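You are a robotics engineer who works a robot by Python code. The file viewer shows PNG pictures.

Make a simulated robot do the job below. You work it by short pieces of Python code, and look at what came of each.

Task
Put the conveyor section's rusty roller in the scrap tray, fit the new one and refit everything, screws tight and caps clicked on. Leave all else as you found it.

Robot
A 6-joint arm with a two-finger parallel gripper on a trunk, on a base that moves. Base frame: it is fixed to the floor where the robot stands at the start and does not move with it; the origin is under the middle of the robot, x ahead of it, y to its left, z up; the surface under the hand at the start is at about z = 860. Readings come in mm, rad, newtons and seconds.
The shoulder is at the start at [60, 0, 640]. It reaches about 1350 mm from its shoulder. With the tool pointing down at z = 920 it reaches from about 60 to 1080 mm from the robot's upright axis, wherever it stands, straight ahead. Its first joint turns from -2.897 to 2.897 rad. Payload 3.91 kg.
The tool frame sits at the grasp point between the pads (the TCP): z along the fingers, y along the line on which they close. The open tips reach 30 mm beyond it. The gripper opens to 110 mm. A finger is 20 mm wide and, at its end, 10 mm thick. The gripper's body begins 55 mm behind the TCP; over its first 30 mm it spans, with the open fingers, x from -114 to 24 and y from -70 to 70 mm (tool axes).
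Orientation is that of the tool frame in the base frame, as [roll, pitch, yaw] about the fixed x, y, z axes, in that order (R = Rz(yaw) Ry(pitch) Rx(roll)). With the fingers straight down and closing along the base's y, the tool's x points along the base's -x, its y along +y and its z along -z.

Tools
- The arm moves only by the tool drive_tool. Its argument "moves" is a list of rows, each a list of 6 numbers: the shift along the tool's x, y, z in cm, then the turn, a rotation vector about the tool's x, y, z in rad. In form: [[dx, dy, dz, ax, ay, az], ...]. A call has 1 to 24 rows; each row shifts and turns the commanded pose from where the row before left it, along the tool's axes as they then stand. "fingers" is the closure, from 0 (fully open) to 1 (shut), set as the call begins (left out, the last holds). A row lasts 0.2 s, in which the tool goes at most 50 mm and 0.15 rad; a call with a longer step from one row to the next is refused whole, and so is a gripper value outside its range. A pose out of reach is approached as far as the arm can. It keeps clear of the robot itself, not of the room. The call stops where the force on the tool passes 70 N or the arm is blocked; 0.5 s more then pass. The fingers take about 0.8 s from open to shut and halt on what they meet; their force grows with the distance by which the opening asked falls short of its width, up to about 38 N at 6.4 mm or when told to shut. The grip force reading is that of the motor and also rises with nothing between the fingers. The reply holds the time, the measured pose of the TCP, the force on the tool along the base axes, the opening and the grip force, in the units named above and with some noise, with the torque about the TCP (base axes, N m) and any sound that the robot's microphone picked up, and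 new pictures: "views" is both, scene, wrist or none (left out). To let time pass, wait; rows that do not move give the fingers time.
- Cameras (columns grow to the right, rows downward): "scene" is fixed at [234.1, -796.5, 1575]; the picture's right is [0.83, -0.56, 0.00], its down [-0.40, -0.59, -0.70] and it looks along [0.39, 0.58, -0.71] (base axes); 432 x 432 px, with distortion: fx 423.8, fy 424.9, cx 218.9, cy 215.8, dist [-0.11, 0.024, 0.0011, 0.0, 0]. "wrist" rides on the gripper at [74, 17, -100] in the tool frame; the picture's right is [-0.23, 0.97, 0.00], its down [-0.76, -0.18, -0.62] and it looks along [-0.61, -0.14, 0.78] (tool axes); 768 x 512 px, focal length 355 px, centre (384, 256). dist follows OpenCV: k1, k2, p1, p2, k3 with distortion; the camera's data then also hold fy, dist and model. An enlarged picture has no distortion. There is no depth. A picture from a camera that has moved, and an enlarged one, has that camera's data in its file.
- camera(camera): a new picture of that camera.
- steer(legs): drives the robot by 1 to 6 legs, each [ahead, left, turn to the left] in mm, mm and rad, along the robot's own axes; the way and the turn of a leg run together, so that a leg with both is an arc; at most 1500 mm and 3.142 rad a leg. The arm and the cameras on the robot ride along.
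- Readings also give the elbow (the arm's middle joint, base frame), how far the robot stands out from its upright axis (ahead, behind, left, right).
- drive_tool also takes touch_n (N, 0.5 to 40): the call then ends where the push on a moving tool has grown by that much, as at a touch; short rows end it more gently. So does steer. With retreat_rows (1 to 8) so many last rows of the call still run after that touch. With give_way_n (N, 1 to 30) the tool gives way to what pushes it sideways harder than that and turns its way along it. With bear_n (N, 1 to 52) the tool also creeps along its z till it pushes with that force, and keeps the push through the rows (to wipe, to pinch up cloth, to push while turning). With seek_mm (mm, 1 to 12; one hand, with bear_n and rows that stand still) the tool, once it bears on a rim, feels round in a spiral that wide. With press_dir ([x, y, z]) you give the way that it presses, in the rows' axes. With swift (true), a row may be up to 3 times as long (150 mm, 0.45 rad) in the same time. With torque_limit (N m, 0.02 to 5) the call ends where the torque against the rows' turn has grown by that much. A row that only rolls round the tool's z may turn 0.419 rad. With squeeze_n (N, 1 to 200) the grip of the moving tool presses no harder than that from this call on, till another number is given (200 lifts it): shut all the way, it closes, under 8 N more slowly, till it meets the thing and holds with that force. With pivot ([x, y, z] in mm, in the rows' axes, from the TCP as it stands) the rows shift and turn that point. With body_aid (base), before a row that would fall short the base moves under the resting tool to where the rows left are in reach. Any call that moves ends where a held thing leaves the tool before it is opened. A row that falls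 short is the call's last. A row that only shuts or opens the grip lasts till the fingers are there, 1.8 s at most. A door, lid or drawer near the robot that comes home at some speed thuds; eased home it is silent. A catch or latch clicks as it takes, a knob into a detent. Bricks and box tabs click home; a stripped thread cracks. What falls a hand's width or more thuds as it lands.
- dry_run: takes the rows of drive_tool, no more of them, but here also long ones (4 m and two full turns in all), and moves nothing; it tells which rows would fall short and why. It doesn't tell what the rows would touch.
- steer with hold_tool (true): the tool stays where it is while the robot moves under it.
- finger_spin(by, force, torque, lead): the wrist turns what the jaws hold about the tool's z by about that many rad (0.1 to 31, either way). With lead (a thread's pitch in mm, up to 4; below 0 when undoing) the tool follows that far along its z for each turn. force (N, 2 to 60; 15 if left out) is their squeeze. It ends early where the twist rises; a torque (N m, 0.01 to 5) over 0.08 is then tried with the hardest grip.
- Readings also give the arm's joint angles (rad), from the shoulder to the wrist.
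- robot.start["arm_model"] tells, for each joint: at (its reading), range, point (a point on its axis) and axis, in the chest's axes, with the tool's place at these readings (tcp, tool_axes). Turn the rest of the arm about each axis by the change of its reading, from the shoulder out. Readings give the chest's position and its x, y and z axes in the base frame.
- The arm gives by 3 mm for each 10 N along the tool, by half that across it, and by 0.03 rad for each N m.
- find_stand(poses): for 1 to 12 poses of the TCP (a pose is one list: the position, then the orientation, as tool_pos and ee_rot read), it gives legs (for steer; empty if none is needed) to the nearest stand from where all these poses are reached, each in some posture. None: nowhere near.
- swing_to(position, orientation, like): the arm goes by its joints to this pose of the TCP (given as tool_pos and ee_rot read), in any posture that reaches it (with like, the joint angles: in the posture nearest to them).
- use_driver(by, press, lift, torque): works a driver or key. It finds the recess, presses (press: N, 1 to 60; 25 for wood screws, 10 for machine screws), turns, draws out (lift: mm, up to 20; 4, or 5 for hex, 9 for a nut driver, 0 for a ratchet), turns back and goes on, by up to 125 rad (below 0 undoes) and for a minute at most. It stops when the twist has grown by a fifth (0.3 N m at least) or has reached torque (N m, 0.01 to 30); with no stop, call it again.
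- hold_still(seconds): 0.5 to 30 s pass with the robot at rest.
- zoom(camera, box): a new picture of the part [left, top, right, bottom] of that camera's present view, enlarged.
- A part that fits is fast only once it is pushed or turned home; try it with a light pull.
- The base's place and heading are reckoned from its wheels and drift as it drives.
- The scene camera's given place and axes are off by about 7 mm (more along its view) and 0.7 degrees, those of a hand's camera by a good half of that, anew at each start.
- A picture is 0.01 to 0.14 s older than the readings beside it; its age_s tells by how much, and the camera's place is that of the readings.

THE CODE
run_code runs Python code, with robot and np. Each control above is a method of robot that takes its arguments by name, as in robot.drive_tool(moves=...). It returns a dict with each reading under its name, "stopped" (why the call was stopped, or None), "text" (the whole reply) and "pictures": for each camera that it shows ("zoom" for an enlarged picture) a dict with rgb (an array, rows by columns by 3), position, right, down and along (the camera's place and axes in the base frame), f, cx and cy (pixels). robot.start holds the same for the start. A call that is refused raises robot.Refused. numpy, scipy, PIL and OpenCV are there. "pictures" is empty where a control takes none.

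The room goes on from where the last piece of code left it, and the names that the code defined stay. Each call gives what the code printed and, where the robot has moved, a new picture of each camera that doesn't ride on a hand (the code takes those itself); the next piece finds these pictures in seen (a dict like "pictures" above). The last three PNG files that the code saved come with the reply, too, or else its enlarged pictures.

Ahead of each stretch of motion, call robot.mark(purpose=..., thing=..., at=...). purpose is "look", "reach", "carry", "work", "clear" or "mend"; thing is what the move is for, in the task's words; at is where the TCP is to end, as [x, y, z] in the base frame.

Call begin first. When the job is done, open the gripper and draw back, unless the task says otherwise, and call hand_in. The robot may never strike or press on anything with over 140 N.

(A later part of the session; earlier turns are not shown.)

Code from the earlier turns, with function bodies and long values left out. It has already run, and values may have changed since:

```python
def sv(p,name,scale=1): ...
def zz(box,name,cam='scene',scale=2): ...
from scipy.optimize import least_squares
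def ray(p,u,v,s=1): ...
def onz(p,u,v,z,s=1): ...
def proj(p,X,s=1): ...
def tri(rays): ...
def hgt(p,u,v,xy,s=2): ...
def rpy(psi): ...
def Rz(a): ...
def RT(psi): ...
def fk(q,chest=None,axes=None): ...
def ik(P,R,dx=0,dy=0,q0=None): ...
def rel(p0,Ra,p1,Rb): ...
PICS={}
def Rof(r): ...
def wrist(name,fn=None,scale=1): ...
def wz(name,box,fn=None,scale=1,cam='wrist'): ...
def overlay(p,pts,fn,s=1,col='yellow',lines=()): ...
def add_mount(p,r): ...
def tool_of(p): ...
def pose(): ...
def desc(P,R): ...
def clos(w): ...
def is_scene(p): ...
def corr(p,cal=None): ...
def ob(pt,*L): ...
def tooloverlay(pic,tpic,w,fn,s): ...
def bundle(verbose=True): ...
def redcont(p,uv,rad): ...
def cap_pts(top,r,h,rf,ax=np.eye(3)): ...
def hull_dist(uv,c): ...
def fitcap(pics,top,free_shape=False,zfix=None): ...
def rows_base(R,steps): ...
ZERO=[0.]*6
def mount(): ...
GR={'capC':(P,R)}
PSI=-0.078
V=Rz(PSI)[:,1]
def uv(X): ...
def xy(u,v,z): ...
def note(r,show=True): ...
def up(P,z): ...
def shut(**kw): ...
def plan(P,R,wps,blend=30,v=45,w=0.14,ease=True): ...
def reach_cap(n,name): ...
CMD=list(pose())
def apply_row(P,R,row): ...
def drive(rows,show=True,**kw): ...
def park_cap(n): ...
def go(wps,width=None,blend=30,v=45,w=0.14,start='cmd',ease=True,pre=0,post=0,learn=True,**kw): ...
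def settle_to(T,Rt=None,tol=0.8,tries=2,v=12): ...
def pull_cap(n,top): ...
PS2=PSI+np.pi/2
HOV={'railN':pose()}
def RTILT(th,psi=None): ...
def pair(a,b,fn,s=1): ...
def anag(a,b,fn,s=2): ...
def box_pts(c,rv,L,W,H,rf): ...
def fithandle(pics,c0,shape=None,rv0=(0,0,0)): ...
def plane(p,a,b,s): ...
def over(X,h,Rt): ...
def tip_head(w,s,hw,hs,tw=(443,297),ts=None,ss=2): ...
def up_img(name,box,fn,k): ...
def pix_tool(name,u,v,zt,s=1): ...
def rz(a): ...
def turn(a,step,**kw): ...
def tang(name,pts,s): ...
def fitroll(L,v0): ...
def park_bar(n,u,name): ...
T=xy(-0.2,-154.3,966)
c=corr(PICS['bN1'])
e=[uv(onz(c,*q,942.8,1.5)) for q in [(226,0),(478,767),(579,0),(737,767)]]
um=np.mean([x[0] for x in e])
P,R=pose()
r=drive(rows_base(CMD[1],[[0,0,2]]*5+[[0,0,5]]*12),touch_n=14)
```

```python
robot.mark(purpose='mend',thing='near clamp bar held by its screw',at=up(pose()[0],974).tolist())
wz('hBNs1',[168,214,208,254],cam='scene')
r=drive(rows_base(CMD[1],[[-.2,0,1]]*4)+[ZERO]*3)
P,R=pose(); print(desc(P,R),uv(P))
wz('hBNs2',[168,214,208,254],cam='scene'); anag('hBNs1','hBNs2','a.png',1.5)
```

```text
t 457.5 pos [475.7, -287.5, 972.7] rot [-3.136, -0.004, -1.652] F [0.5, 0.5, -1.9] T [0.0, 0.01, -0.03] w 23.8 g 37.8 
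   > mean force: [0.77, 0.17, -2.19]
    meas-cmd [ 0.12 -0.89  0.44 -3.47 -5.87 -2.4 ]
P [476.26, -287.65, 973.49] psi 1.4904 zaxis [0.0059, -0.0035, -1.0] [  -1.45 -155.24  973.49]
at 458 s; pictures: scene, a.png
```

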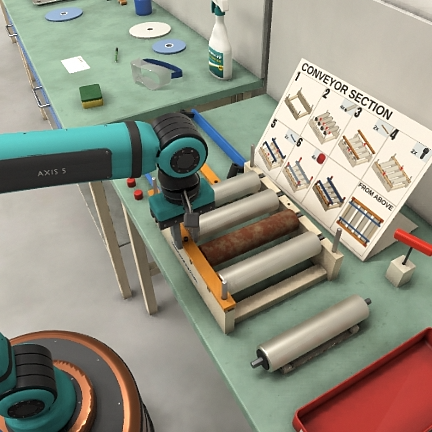

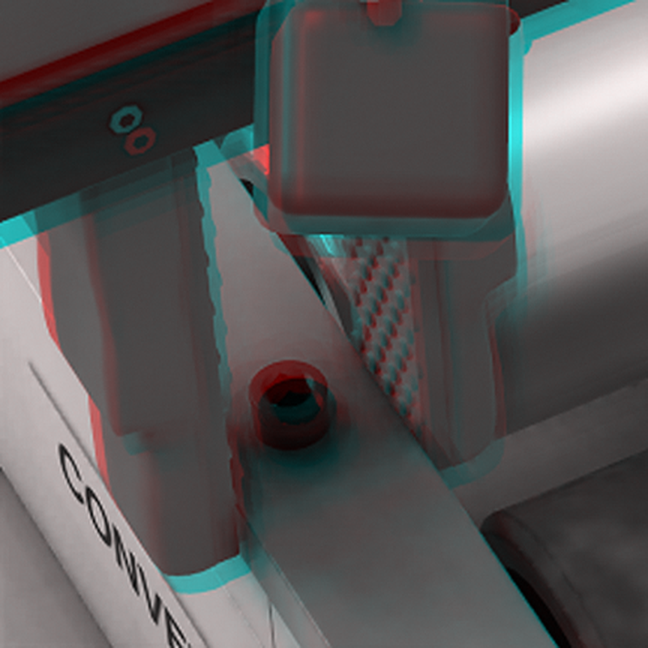

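```python
robot.mark(purpose='work',thing='lift near clamp bar off its pins',at=up(pose()[0],1034).tolist())
r=drive(rows_base(CMD[1],[[.2,.2,5]]*3+[[0,0,5]]*9),touch_n=10)
HOV['barN']=pose(); print(desc(*HOV['barN']),uv(HOV['barN'][0]))
wz('hBNsA',[190,240,262,312],'b.png',2,cam='scene'); wz('hBNsC',[125,140,197,212],'c.png',2,cam='scene'); wz('hBN',[270,100,510,260]); wrist('hBNf')
assert not r['stopped']
r=park_bar('barN',130,'near clamp bar')
```

```text
t 460.4 pos [477.1, -286.1, 1032.6] rot [-3.136, -0.002, -1.652] F [-0.2, -0.6, -2.6] T [-0.03, 0.05, 0.01] w 23.8 g 38.2 
    meas-cmd [ 0.76 -0.33 -0.3  -2.88 -2.08 -2.62]
P [477.5, -286.5, 1032.74] psi 1.4902 zaxis [0.0021, -0.0029, -1.0] [  -0.31 -153.99 1032.74]
t 464.9 pos [636.6, 65.8, 905.8] rot [-3.136, -0.004, -1.652] F [-0.5, -0.1, -2.1] T [-0.02, -0.02, -0.02] w 23.8 g 38.0 
    meas-cmd [ 2.01 -0.85  1.23 -3.16 -2.69 -2.66]
  rows 18 P [637.86, 66.37, 906.23] psi 1.4901 zaxis [0.0027, -0.0032, -1.0] uv [132.07 210.3  906.23]
t 467.9 pos [636.8, 67.3, 891.8] rot [-3.136, -0.004, -1.652] F [-0.4, -0.3, -0.9] T [0.2, 0.03, 0.03] w 23.8 g 38.1 STOP
   > stopped in row 13: the force on the tool changed by as much as was asked; the commanded pose now lies on the row's line, as far along as the tool got
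    meas-cmd [ 1.61  0.76  0.   -2.84 -5.05 -1.45]
P [638.16, 67.69, 892.39] psi 1.4910 zaxis [0.0054, -0.0032, -1.0] [132.27 211.64 892.39]
at 468 s; pictures: scene, b.png, c.png, a.png
```

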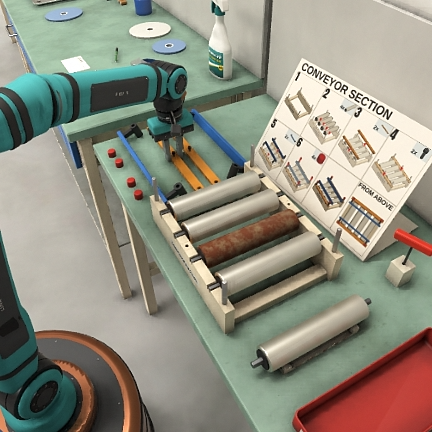

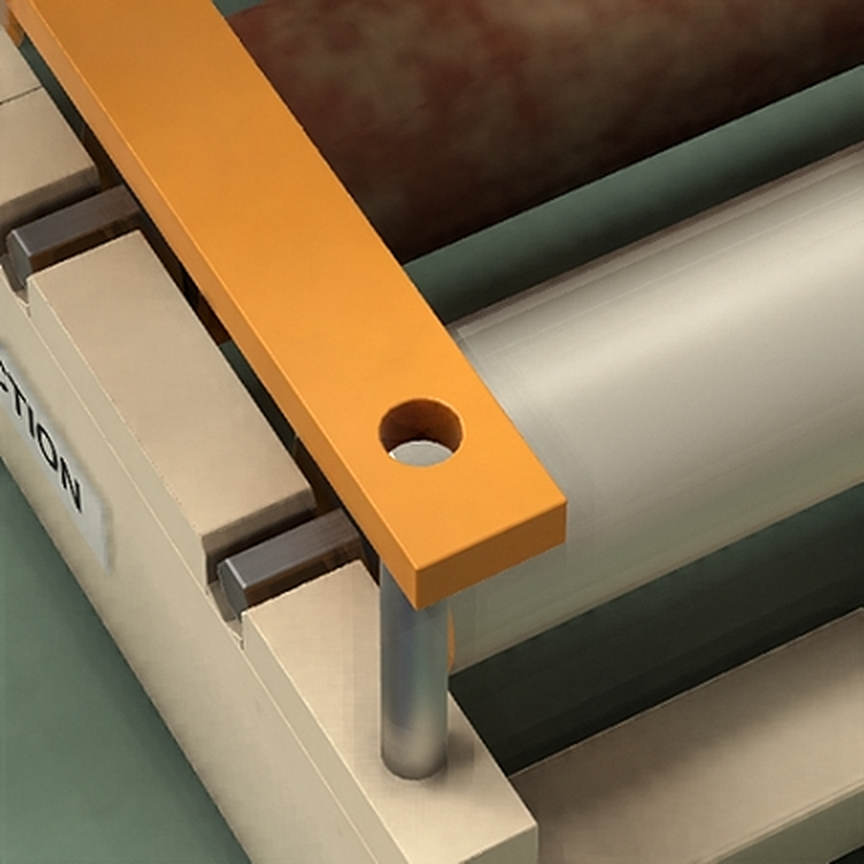

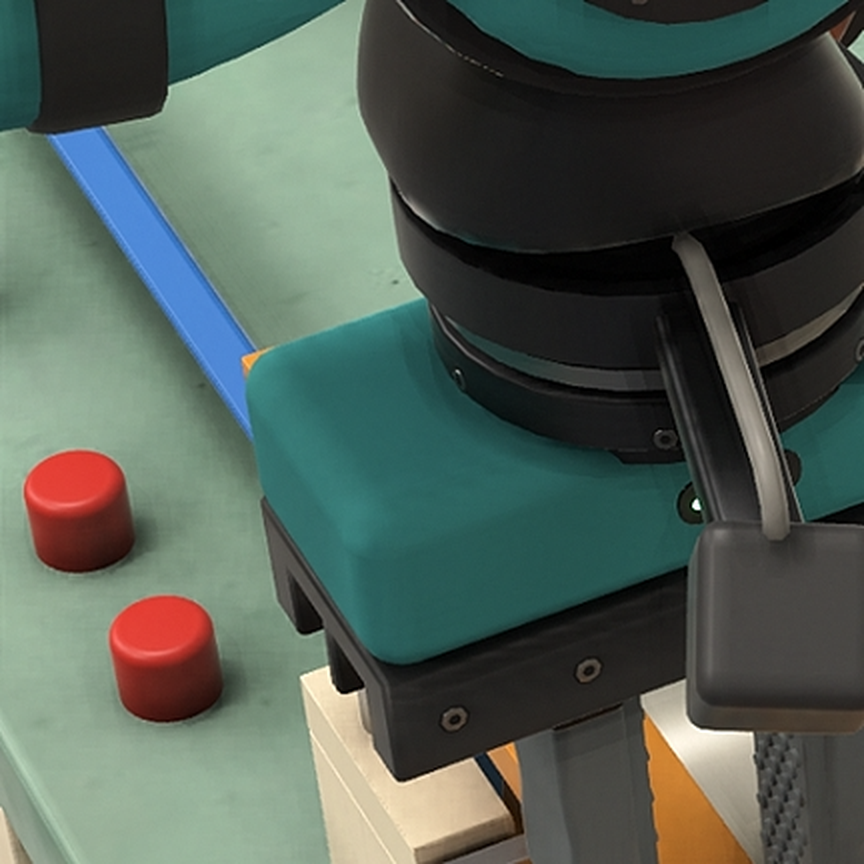

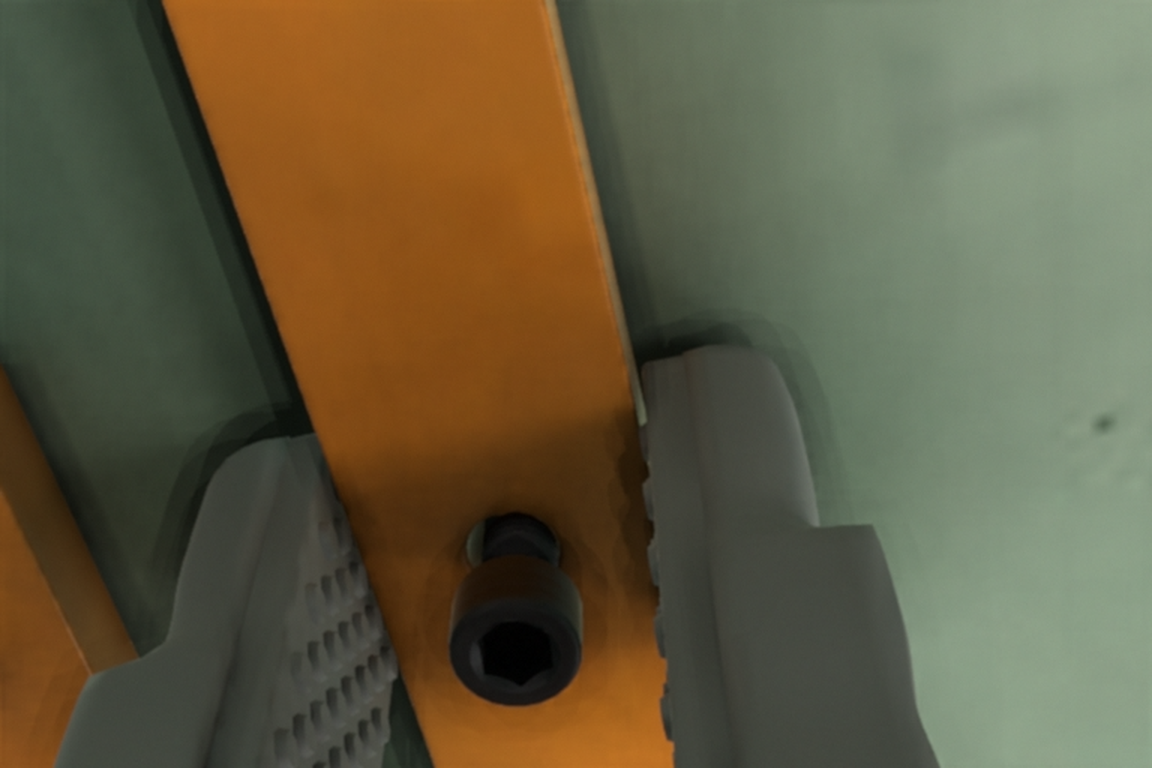

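```python
wz('slotN',[182,243,218,279],'a.png',2,cam='scene'); wz('axNew',[244,342,280,378],'b.png',2,cam='scene'); wz('slotF',[285,195,333,243],'c.png',2,cam='scene');
```

```text
at 468 s; pictures: a.png, b.png, c.png
```

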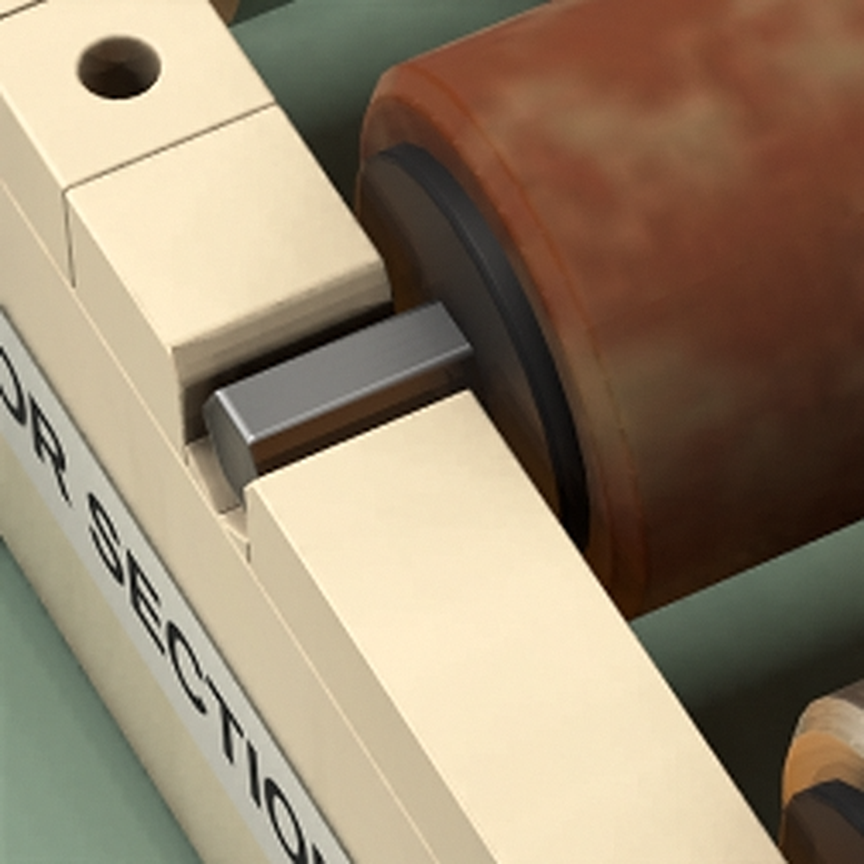

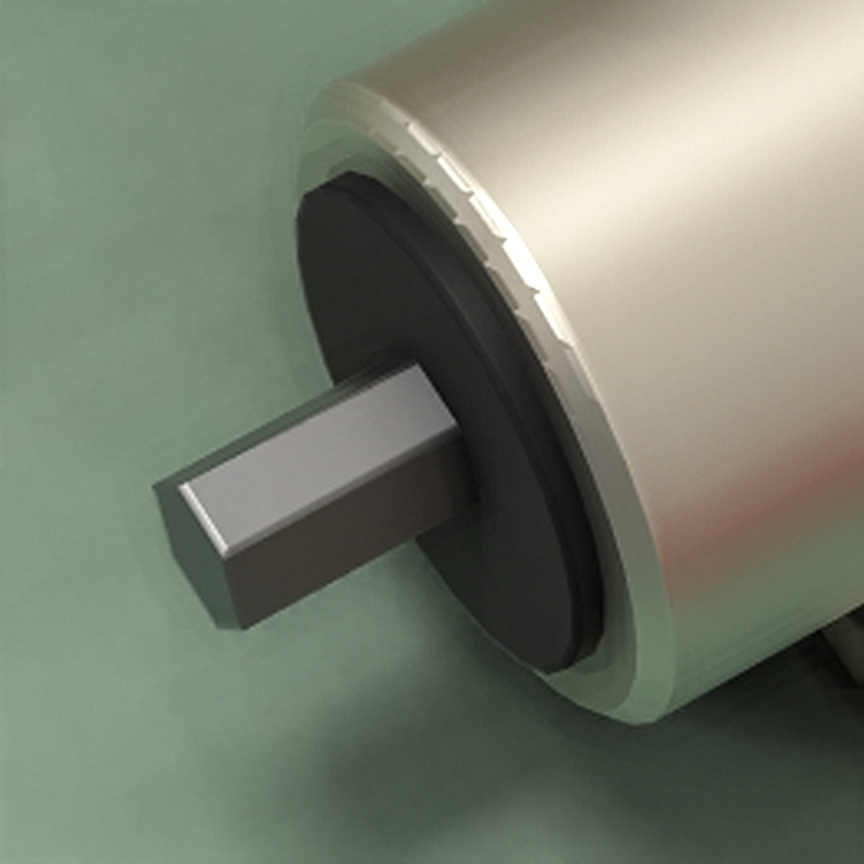

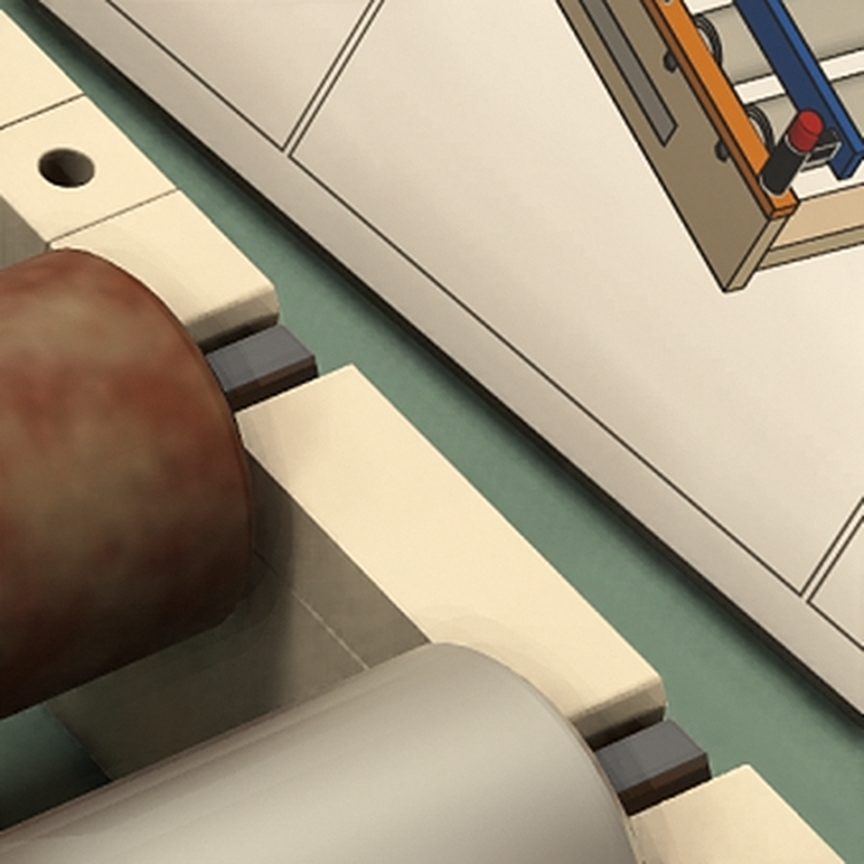

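```python
wz('axNewF',[342,286,378,322],'a.png',2,cam='scene')
wz('tray',[280,300,432,432],'b.png',2,cam='scene')
c=corr(PICS['slotN'])
print('slot near: top corners',[uv(onz(c,*q,932.5,2)) for q in [(172,347),(381,258),(253,484),(470,390)]],'screw hole',uv(onz(c,119,67,932.5,2)))
print('axle top',[uv(onz(c,*q,931.8,2)) for q in [(216,391),(254,440),(442,303),(473,347)]])
c=corr(PICS['slotF'])
print('slot far',[uv(onz(c,*q,932.8,2)) for q in [(275,288),(352,364),(240,411)]],'screw hole',uv(onz(c,66,167,932.8,2)))
print('axle top far',[uv(onz(c,*q,932,2)) for q in [(281,324),(315,358)]])
L=tang('ZR',[(110,478),(640,196),(190,628),(720,330)],2)+tang('wA1f',[(290,292),(365,420),(392,248),(425,315)],1.5)+tang('wB1f',[(115,0),(250,218),(283,0),(365,182)],1.5)+tang('k1f',[(960,90),(1150,47)],1.5)
def fitroll(L,v0,z0=926):
    f=lambda x:[abs(n@x[:2]-c)-x[2] for n,c in L]
    s=least_squares(f,[v0,z0,25]); print(s.x,np.round(s.fun,2)); return s.x
xr=fitroll(L,-420,890)
c=corr(PICS['axNew'])
for z in (xr[1]+5.5,):
    print('new axle top',[uv(onz(c,*q,z,2)) for q in [(180,486),(228,556),(417,362),(460,425)]])
print('tray',[[uv(onz(corr(PICS['ZT']),*q,z,2)) for q in [(310,760),(835,436)]] for z in (890,900)])
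X,e=tri([ray(corr(PICS['ZT']),312,757,2),ray(corr(PICS['wA1f']),120,305,1.5)]);print(uv(X),e)
X,e=tri([ray(corr(PICS['ZT']),838,436,2),ray(corr(PICS['wB1f']),192,393,1.5)]);print(uv(X),e)
```

```text
slot near: top corners [array([ -10.34, -183.39,  932.5 ]), array([   8.92, -183.31,  932.5 ]), array([ -10.9 , -199.47,  932.5 ]), array([   8.94, -199.37,  932.5 ])] screw hole [  -0.89 -153.89  932.5 ]
axle top [array([  -9.02, -188.79,  931.8 ]), array([  -8.58, -194.9 ,  931.8 ]), array([  11.37, -189.53,  931.8 ]), array([  11.46, -194.94,  931.8 ])]
slot far [array([ 258.54, -184.98,  932.8 ]), array([ 258.72, -200.21,  932.8 ]), array([ 242.09, -200.08,  932.8 ])] screw hole [ 248.87 -154.81  932.8 ]
axle top far [array([ 255.97, -189.81,  932.  ]), array([ 256.02, -196.59,  932.  ])]
[-419.51  892.05   24.97] [-0.33 -0.58 -0.24  0.44 -1.11  1.53  0.4   1.   -0.58 -0.03 -0.3  -1.43  0.28  0.96]
new axle top [array([  -8.93, -415.35,  897.55]), array([  -8.72, -421.56,  897.55]), array([  11.4 , -415.7 ,  897.55]), array([  11.48, -421.34,  897.55])]
tray [[array([  10.67, -519.92,  890.  ]), array([ 316.43, -520.91,  890.  ])], [array([   7.44, -522.22,  900.  ]), array([ 308.75, -523.19,  900.  ])]]
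[   6.88 -522.47  903.09] [0.9130104181916381, 0.9130104181916298]
[ 305.6  -525.31  906.39] [0.43373685769998577, 0.4337368577000454]
at 468 s; pictures: a.png, b.png
```

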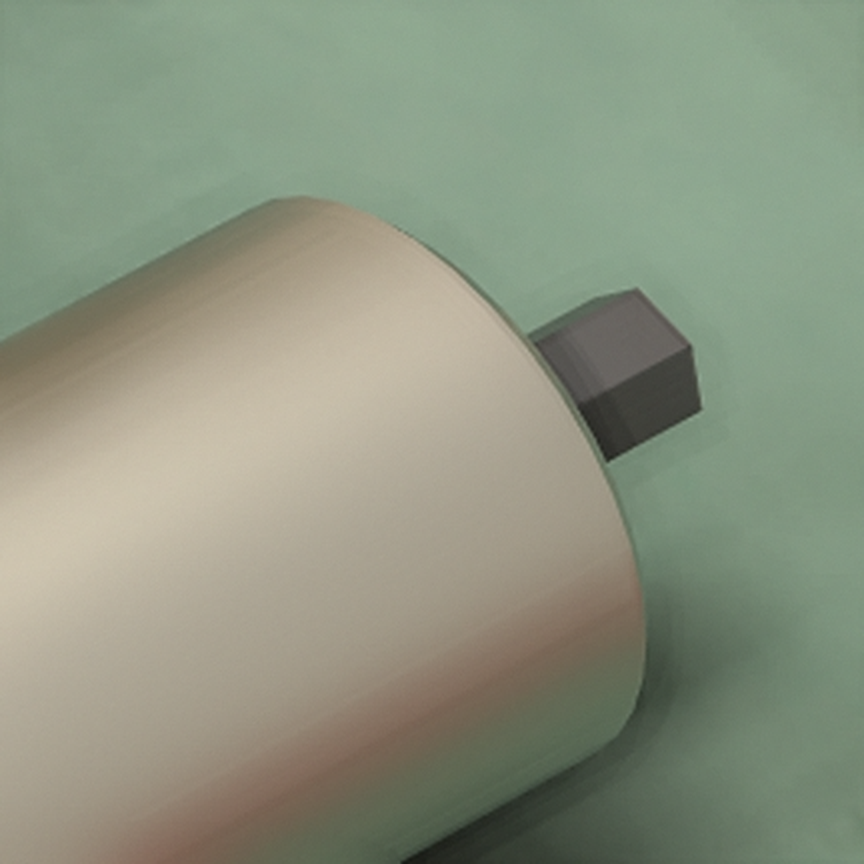

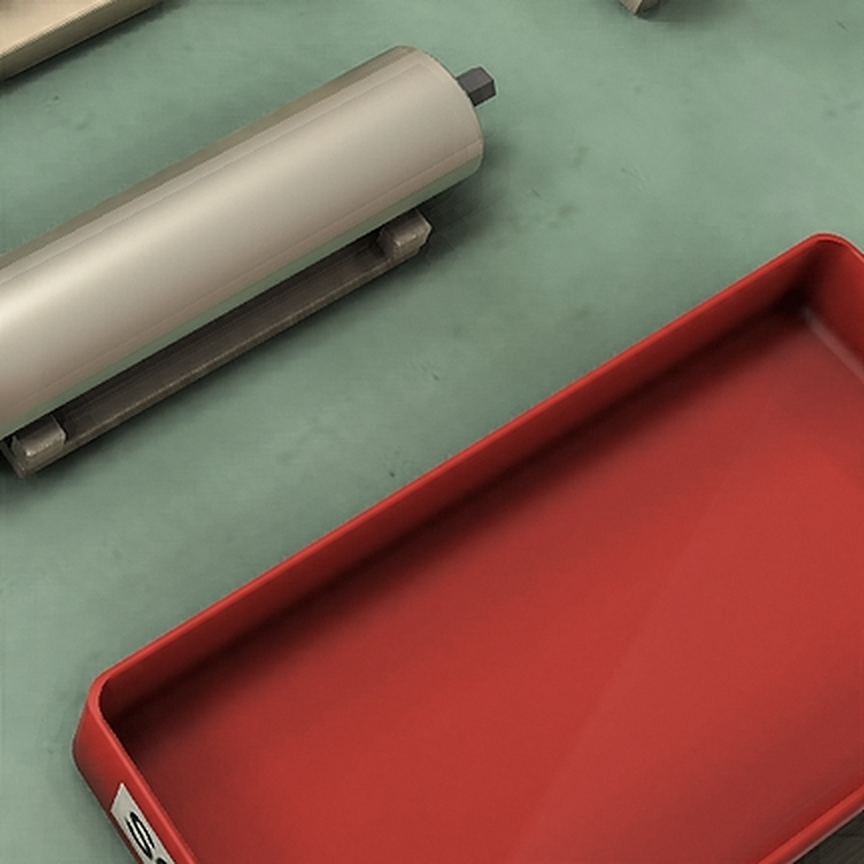

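```python
c=corr(PICS['tray']); print([uv(onz(c,*q,904,2)) for q in [(864,790),(760,863),(300,540),(600,365),(150,780),(195,860)]])
P,R=pose()
T=xy(124,-192,944)
robot.mark(purpose='reach',thing='rusty roller',at=T.tolist())
r=go([(up(P,960),None,30),(xy(128,120,1040),RT(PS2-.5)),(up(T,1035),RT(PSI))],width=32,pre=1,blend=35,w=0.145)
wrist('ro0','b.png',1.5)
r=go([(up(T,985),RT(PSI))],width=64,v=25)
wrist('ro1','a.png',1.5);
```

```text
[array([ 177.56, -650.08,  904.  ]), array([ 137.75, -649.22,  904.  ]), array([  86.22, -519.17,  904.  ]), array([ 206.47, -521.83,  904.  ]), array([   5.21, -551.49,  904.  ]), array([   3.41, -573.88,  904.  ])]
t 472.6 pos [599.6, -334.4, 1033.8] rot [3.141, 0.003, 3.061] F [0.1, -0.8, -0.2] T [0.02, -0.05, -0.03] w 31.7 g 0.1 
    meas-cmd [ 1.58 -1.8   0.45 -0.05 -3.44 -2.43]
  rows 17 P [600.04, -335.88, 1035.45] psi -0.0804 zaxis [0.0034, -0.0001, -1.0] uv [ 125.71 -193.67 1035.45]
t 473.7 pos [599.4, -334.5, 983.3] rot [3.14, 0.002, 3.061] F [-0.5, 0.5, 0.1] T [-0.01, -0.01, 0.01] w 63.8 g 0.1 
    meas-cmd [ 1.12 -0.57 -1.52 -0.03 -3.79 -2.09]
  rows 4 P [599.58, -334.65, 983.48] psi -0.0801 zaxis [0.0038, -0.0, -1.0] uv [ 125.16 -192.49  983.48]
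at 474 s; pictures: scene, b.png, a.png
```

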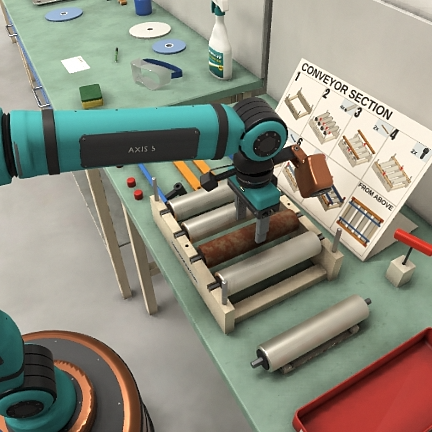

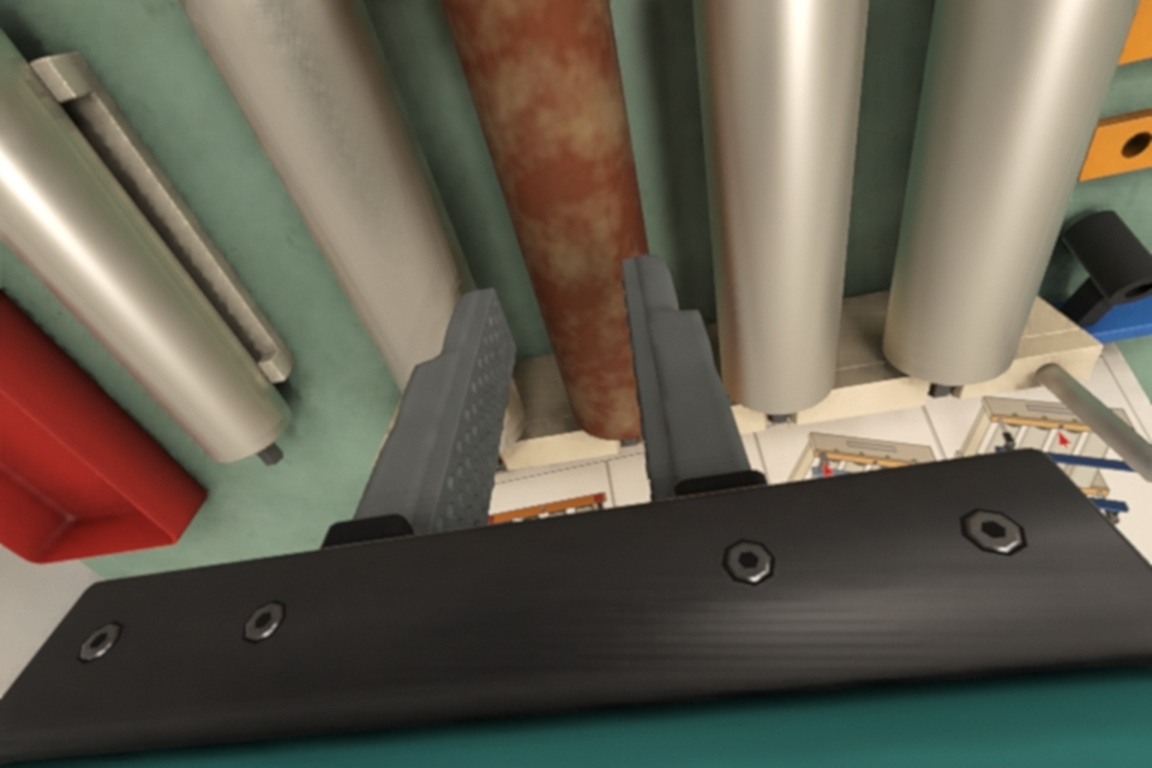

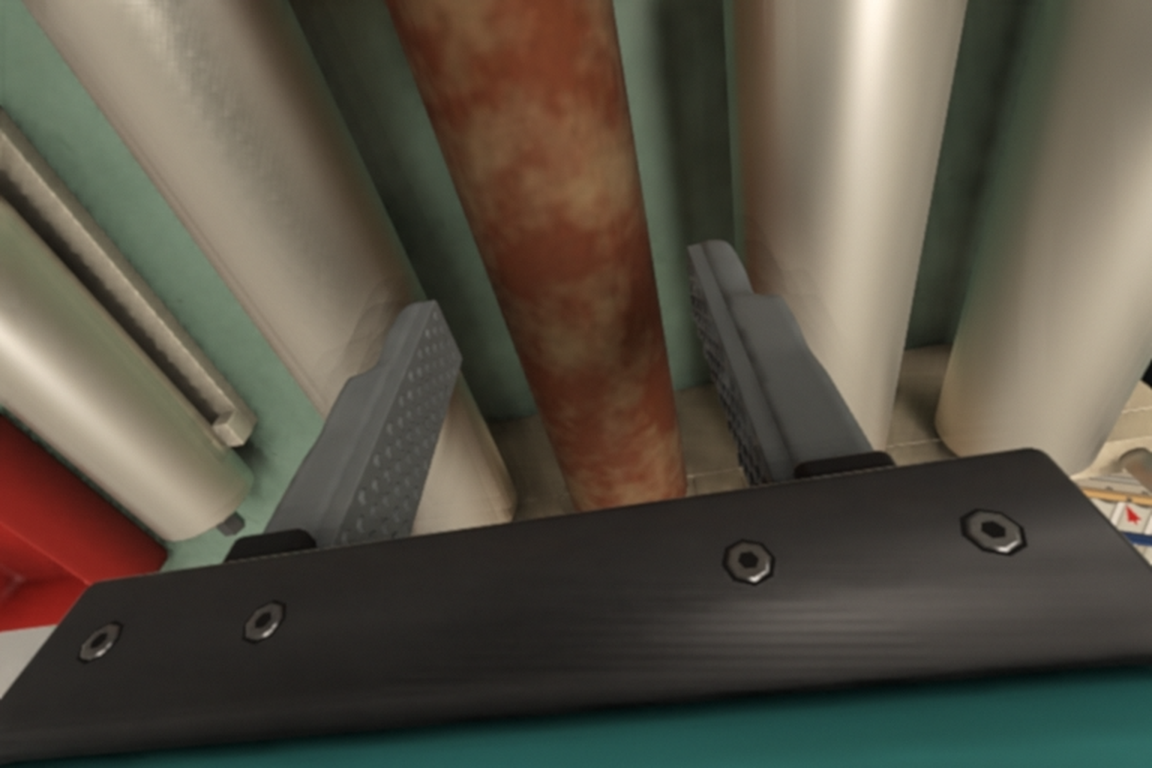

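```python
xr0=fitroll(tang('ro1',[(387,0),(578,510),(613,0),(687,495)],1.5)+tang('ro0',[(442,0),(570,405),(610,0),(647,250)],1.5)+tang('r1f',[(0,160),(430,38),(200,280),(640,180)],1.5),-192)
T=xy(124,-192,942)
r=go([(T,RT(PSI))],v=5,ease=False,touch_n=6,learn=False)
assert not r['stopped']
r=drive([ZERO]*3,fingers=1.0); GR['old']=pose(); print(desc(*GR['old']),uv(GR['old'][0]))
wrist('gOld'); wz('gOldN',[182,243,218,279],cam='scene'); wz('gOldF',[285,195,333,243],cam='scene')
assert 47<r['gripper_width']<53 and np.linalg.norm(r['ft_force'])<10
P,R=pose()
robot.mark(purpose='carry',thing='rusty roller out of its slots',at=up(P,962).tolist())
r=drive(rows_base(CMD[1],[[0,0,4]]*5),touch_n=25)
HOV['old']=pose(); print(desc(*HOV['old']),uv(HOV['old'][0]))
wz('hOldN',[182,238,218,274],'a.png',2,cam='scene'); wz('hOldF',[285,190,333,238],'b.png',2,cam='scene'); wrist('hOld','c.png',1.5);
```

```text
[-191.89  928.85   24.38] [-0.95 -1.19  0.58 -1.2   0.05  1.01  0.3  -0.99  1.07 -0.06  0.13  1.25]
t 476.0 pos [598.3, -333.1, 942.5] rot [3.141, 0.002, 3.061] F [-0.6, 0.2, -0.1] T [0.01, 0.01, -0.02] w 63.8 g 0.0 
    meas-cmd [-1.45  2.69 -0.97  0.01 -3.24 -2.57]
  rows 9 P [597.01, -331.38, 941.03] psi -0.0806 zaxis [0.0032, 0.0, -1.0] uv [ 122.35 -189.43  941.03]
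t 476.9 pos [597.1, -334.8, 942.0] rot [3.14, 0.002, 3.061] F [1.6, -5.8, 1.9] T [-0.1, 0.28, -0.03] w 49.3 g 37.9 
   > mean force: [0.21, -4.61, 0.65]
    meas-cmd [-1.43 -0.33 -0.22  0.54 -2.68 -3.68]
P [597.03, -334.41, 941.78] psi -0.0817 zaxis [0.0027, 0.0005, -1.0] [ 122.6  -192.44  941.78]
t 478.4 pos [597.2, -335.0, 960.7] rot [3.137, 0.003, 3.063] F [0.1, 0.2, -7.1] T [0.0, 0.03, -0.01] w 49.3 g 38.4 
    meas-cmd [ 0.67  0.49 -0.26  4.24 -0.49 -3.  ]
P [599.13, -333.59, 961.74] psi -0.0810 zaxis [0.0005, 0.0042, -1.0] [ 124.63 -191.46  961.74]
at 478 s; pictures: scene, a.png, b.png, c.png
```

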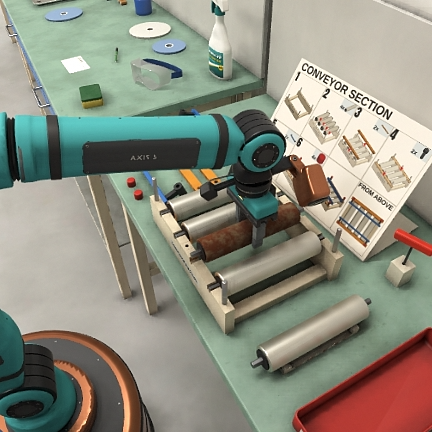

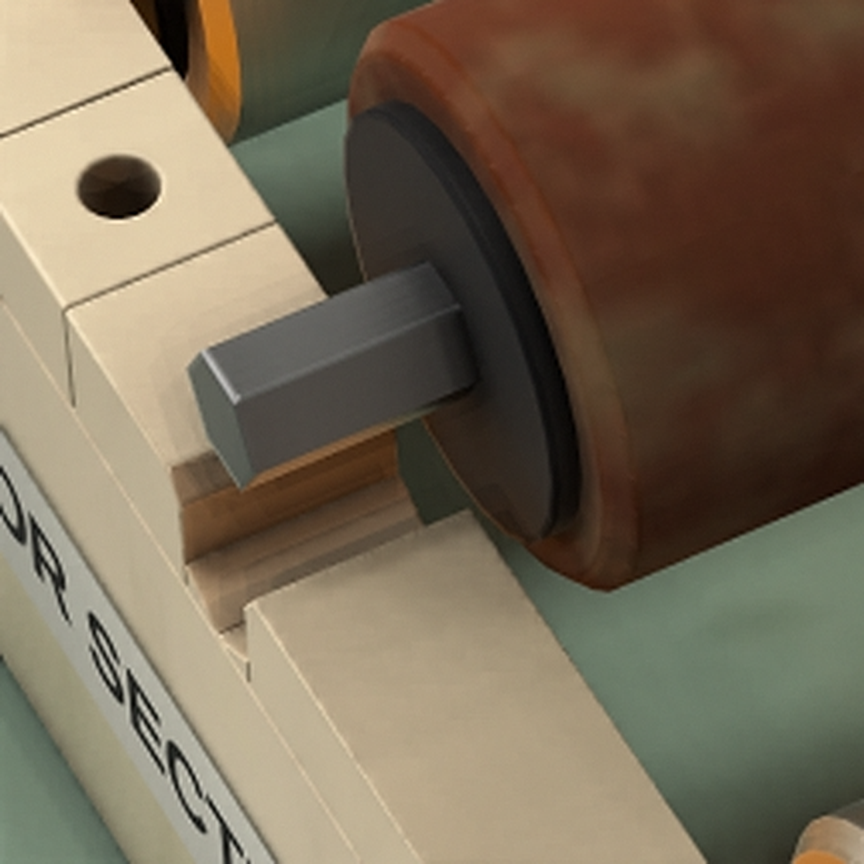

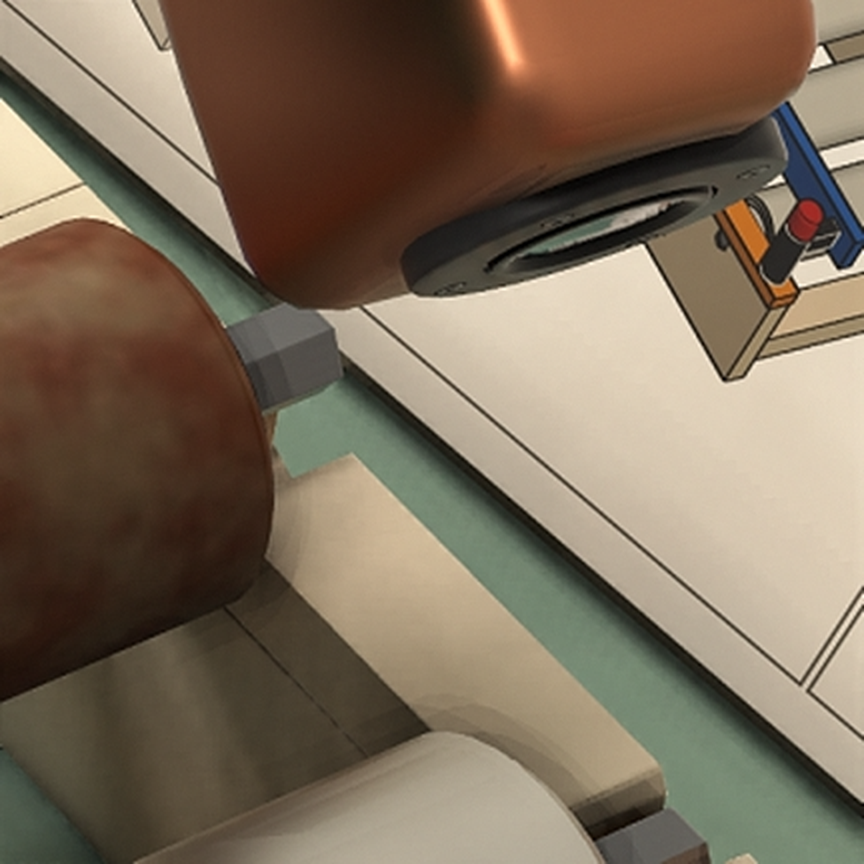

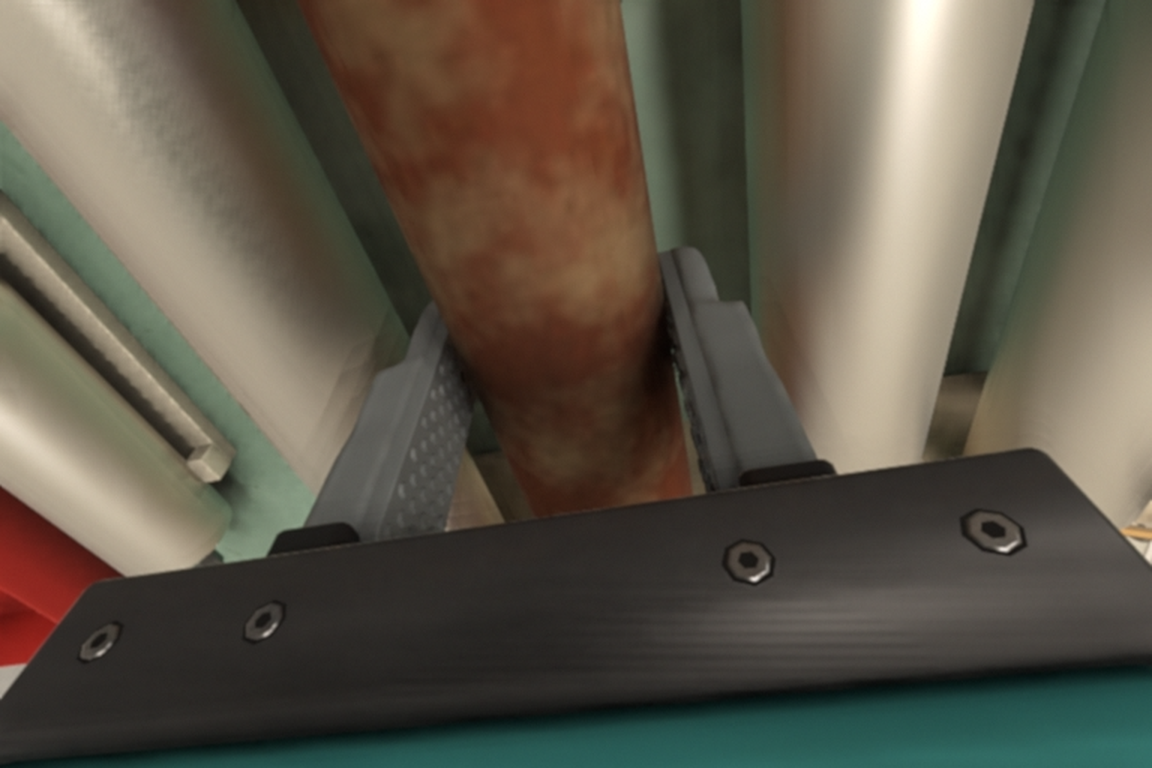

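```python
P,R=pose()
T=xy(156,-586,904)
robot.mark(purpose='carry',thing='rusty roller to the scrap tray',at=T.tolist())
r=go([(up(P,1070),RT(PSI),35),(up(T,1060),RT(PSI)),(up(T,935),RT(PSI),32)],blend=45,v=40)
wz('trayS',[280,300,432,432],'a.png',2,cam='scene'); wrist('trayW','b.png',1.5);
```

```text
t 482.7 pos [599.8, -729.9, 935.4] rot [3.137, 0.003, 3.063] F [-0.2, -0.2, -6.6] T [0.0, 0.0, -0.04] w 49.3 g 37.7 
    meas-cmd [ 1.01 -0.02  0.12  4.87 -1.8  -2.47]
  rows 19 P [600.67, -729.39, 935.12] psi -0.0805 zaxis [0.0018, 0.0049, -1.0] uv [ 157.01 -585.94  935.12]
at 483 s; pictures: scene, a.png, b.png
```

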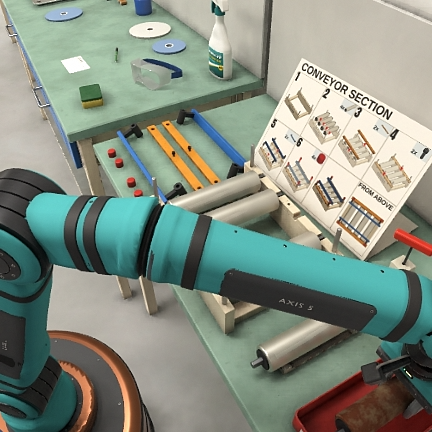

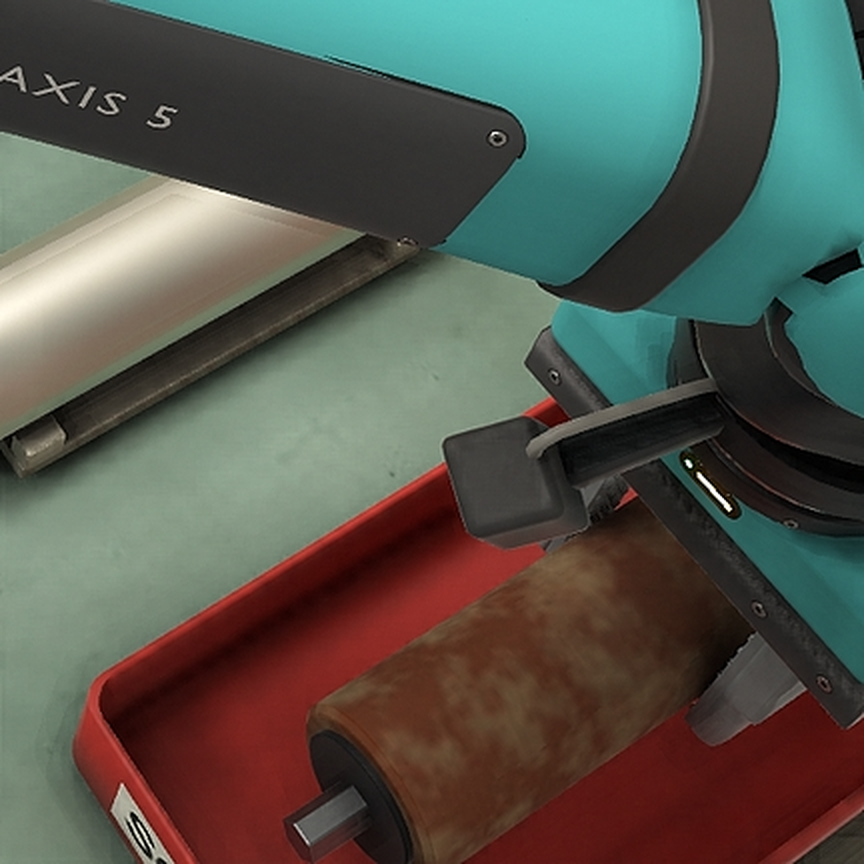

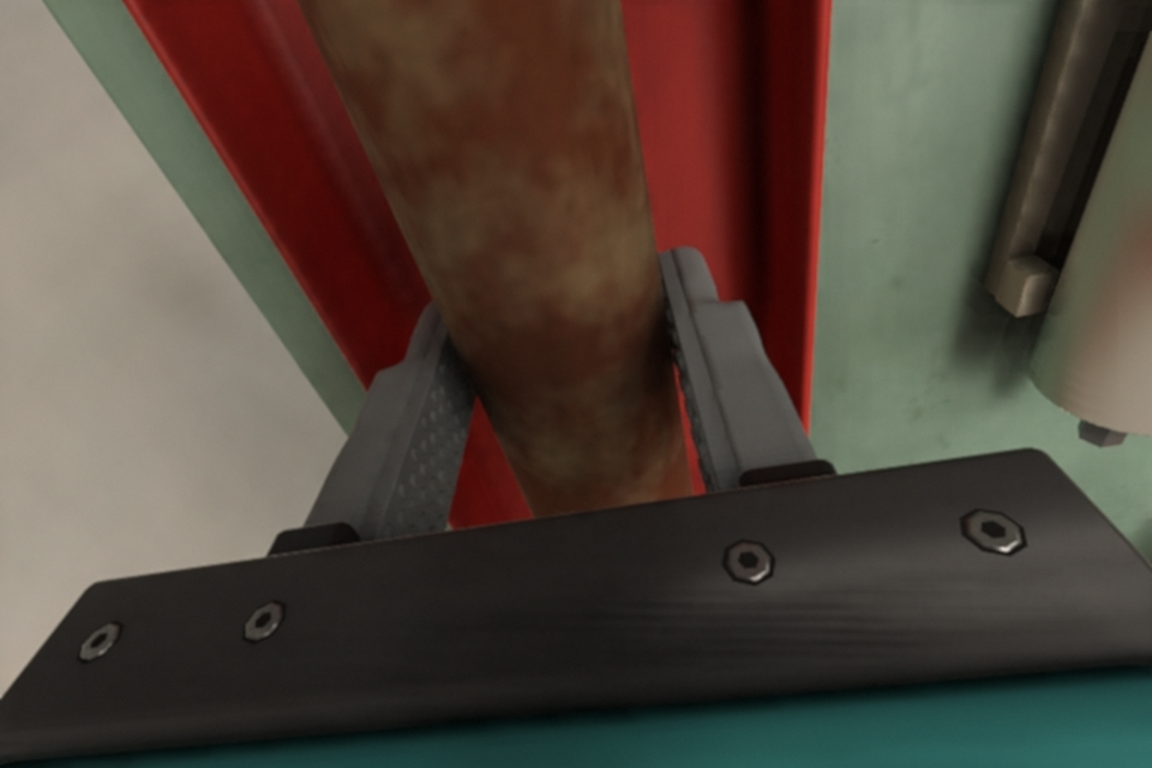

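```python
r=drive(rows_base(CMD[1],[[0,0,-5]]*4+[[0,0,-2]]*12),touch_n=8)
P,R=pose(); print(desc(P,R),uv(P))
c=corr(PICS['axNewF']); print('new far axle top',[uv(onz(c,*q,898,2)) for q in [(637,288),(692,346)]])
wz('trayS2',[280,300,432,432],'a.png',1.5,cam='scene');
```

```text
t 485.5 pos [600.6, -730.6, 905.6] rot [3.137, 0.005, 3.063] F [1.1, 0.8, -4.0] T [0.0, -0.23, 0.04] w 49.3 g 38.1 STOP
   > stopped in row 12: the force on the tool changed by as much as was asked; the commanded pose now lies on the row's line, as far along as the tool got
    meas-cmd [ 0.21 -0.69  0.    4.4  -5.07 -2.02]
P [600.23, -730.07, 904.47] psi -0.0803 zaxis [0.0053, 0.005, -1.0] [ 156.61 -586.65  904.47]
new far axle top [array([ 256.92, -416.24,  898.  ]), array([ 256.88, -422.71,  898.  ])]
at 486 s; pictures: scene, a.png
```

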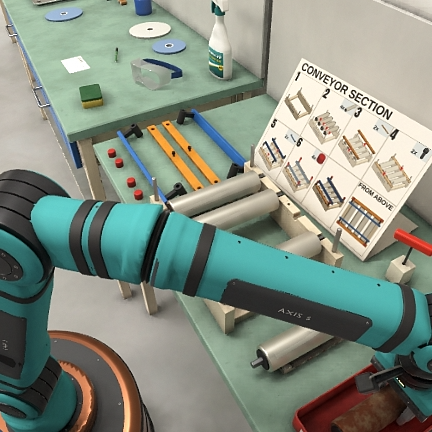

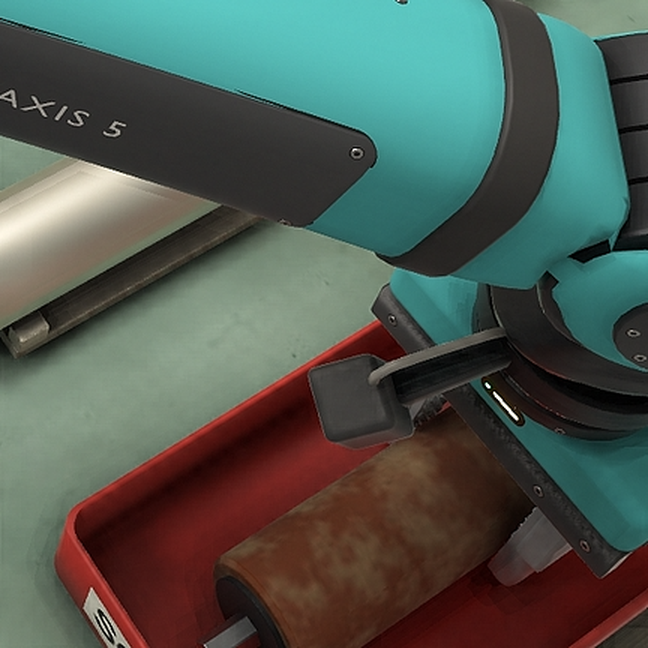

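```python
r=drive(rows_base(CMD[1],[[0,0,-1.3]]))
P,R=pose()
T=xy(124,-419,907)
robot.mark(purpose='reach',thing='new roller',at=T.tolist())
r=go([(up(P,1000),None,32),(up(T,1000),RT(PSI)),(up(T,950),None,25)],width=68,pre=1,blend=35)
wrist('nr1','a.png',1.5);
```

```text
t 486.1 pos [600.1, -730.4, 905.5] rot [3.138, 0.004, 3.061] F [-0.9, -0.5, -0.8] T [0.0, 0.14, -0.16] w 49.3 g 37.4 
    meas-cmd [ 0.01  0.36  2.61  1.92 -4.44 -3.5 ]
t 489.5 pos [581.2, -559.1, 948.3] rot [3.136, 0.0, 3.06] F [-0.3, -0.6, -0.6] T [0.01, -0.02, -0.01] w 68.3 g 0.0 
    meas-cmd [-0.31  1.21 -0.35  5.03 -3.67 -2.57]
  rows 12 P [580.46, -559.18, 949.65] psi -0.0806 zaxis [0.0037, 0.005, -1.0] uv [ 123.59 -417.82  949.65]
at 489 s; pictures: scene, a.png
```

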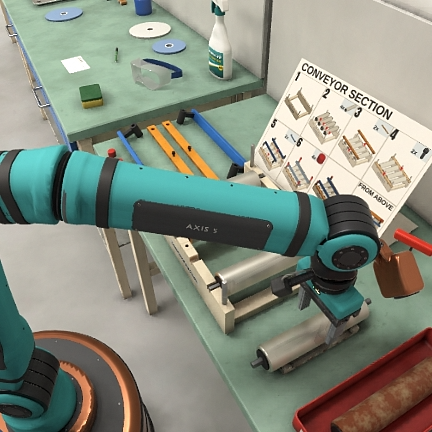

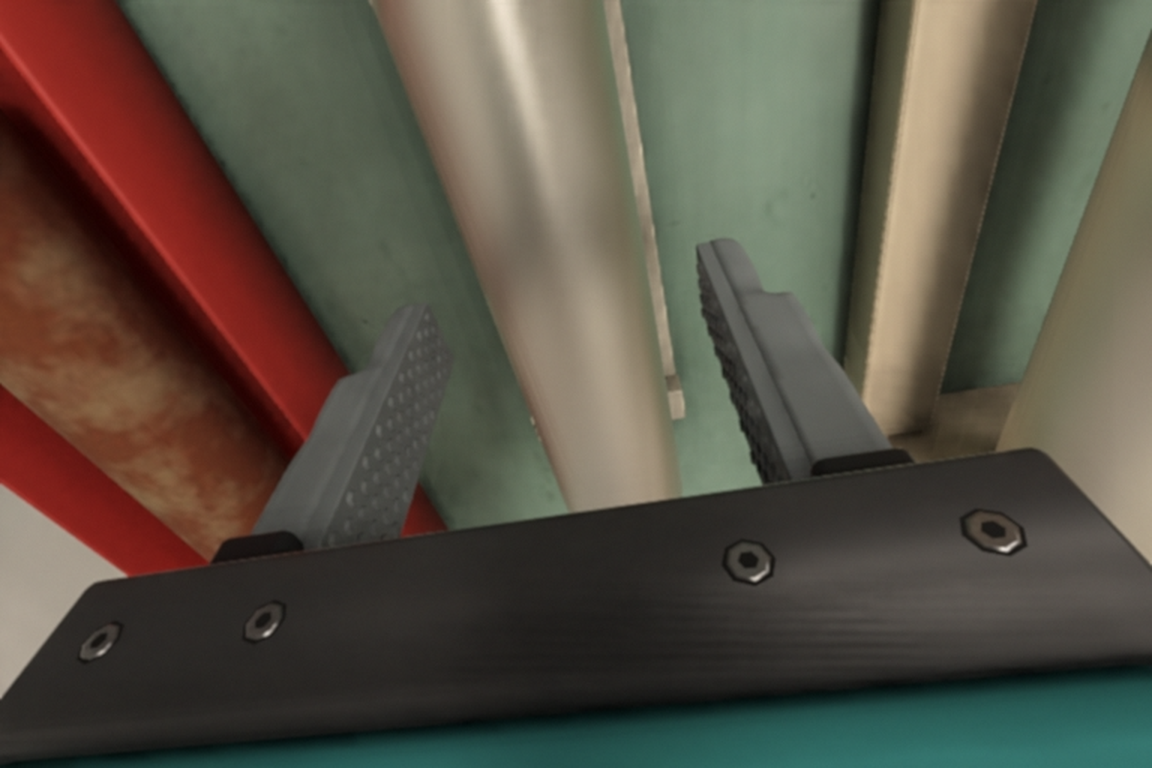

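```python
L2=tang('nr1',[(375,0),(569,511),(604,0),(680,497)],1.5)
f=lambda x:[abs(n@np.array([x[0],892.3])-c)-x[1] for n,c in L2]
s=least_squares(f,[-419,25]); print(s.x,s.fun)
T=xy(124,s.x[0],907.5)
r=go([(T,RT(PSI))],v=14,learn=False)
P,R=pose(); e=T-P
if abs(e@V)>1.0:
    drive(rows_base(CMD[1],[V*(e@V)*0.7])); print(uv(pose()[0]))
r=drive([ZERO]*3,fingers=1.0); GR['new']=pose(); print(desc(*GR['new']),uv(GR['new'][0]))
wrist('gNew','a.png',1.2); wz('gNewN',[244,342,280,378],'b.png',1.5,cam='scene'); anag('axNew','gNewN','c.png',1.5)
```

```text
[-419.8    24.45] [-0.54  0.54  1.5  -1.5 ]
t 491.0 pos [579.1, -562.0, 907.6] rot [3.136, 0.0, 3.06] F [-0.1, -0.1, -0.9] T [0.04, -0.01, -0.03] w 68.3 g 0.0 
    meas-cmd [-1.47  0.36  0.66  5.28 -2.42 -2.02]
  rows 6 P [579.25, -560.82, 908.16] psi -0.0800 zaxis [0.0024, 0.0053, -1.0] uv [ 122.51 -419.55  908.16]
t 492.0 pos [579.1, -561.8, 907.1] rot [3.138, 0.0, 3.06] F [0.8, 1.4, 0.8] T [-0.05, -0.31, 0.13] w 49.3 g 38.1 
   > mean force: [-0.76, 1.27, 0.77]
    meas-cmd [-1.5   0.58  0.2   3.31 -1.02 -1.86]
P [579.21, -560.6, 907.7] psi -0.0799 zaxis [0.001, 0.0033, -1.0] [ 122.46 -419.34  907.7 ]
at 492 s; pictures: scene, a.png, b.png, c.png
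```

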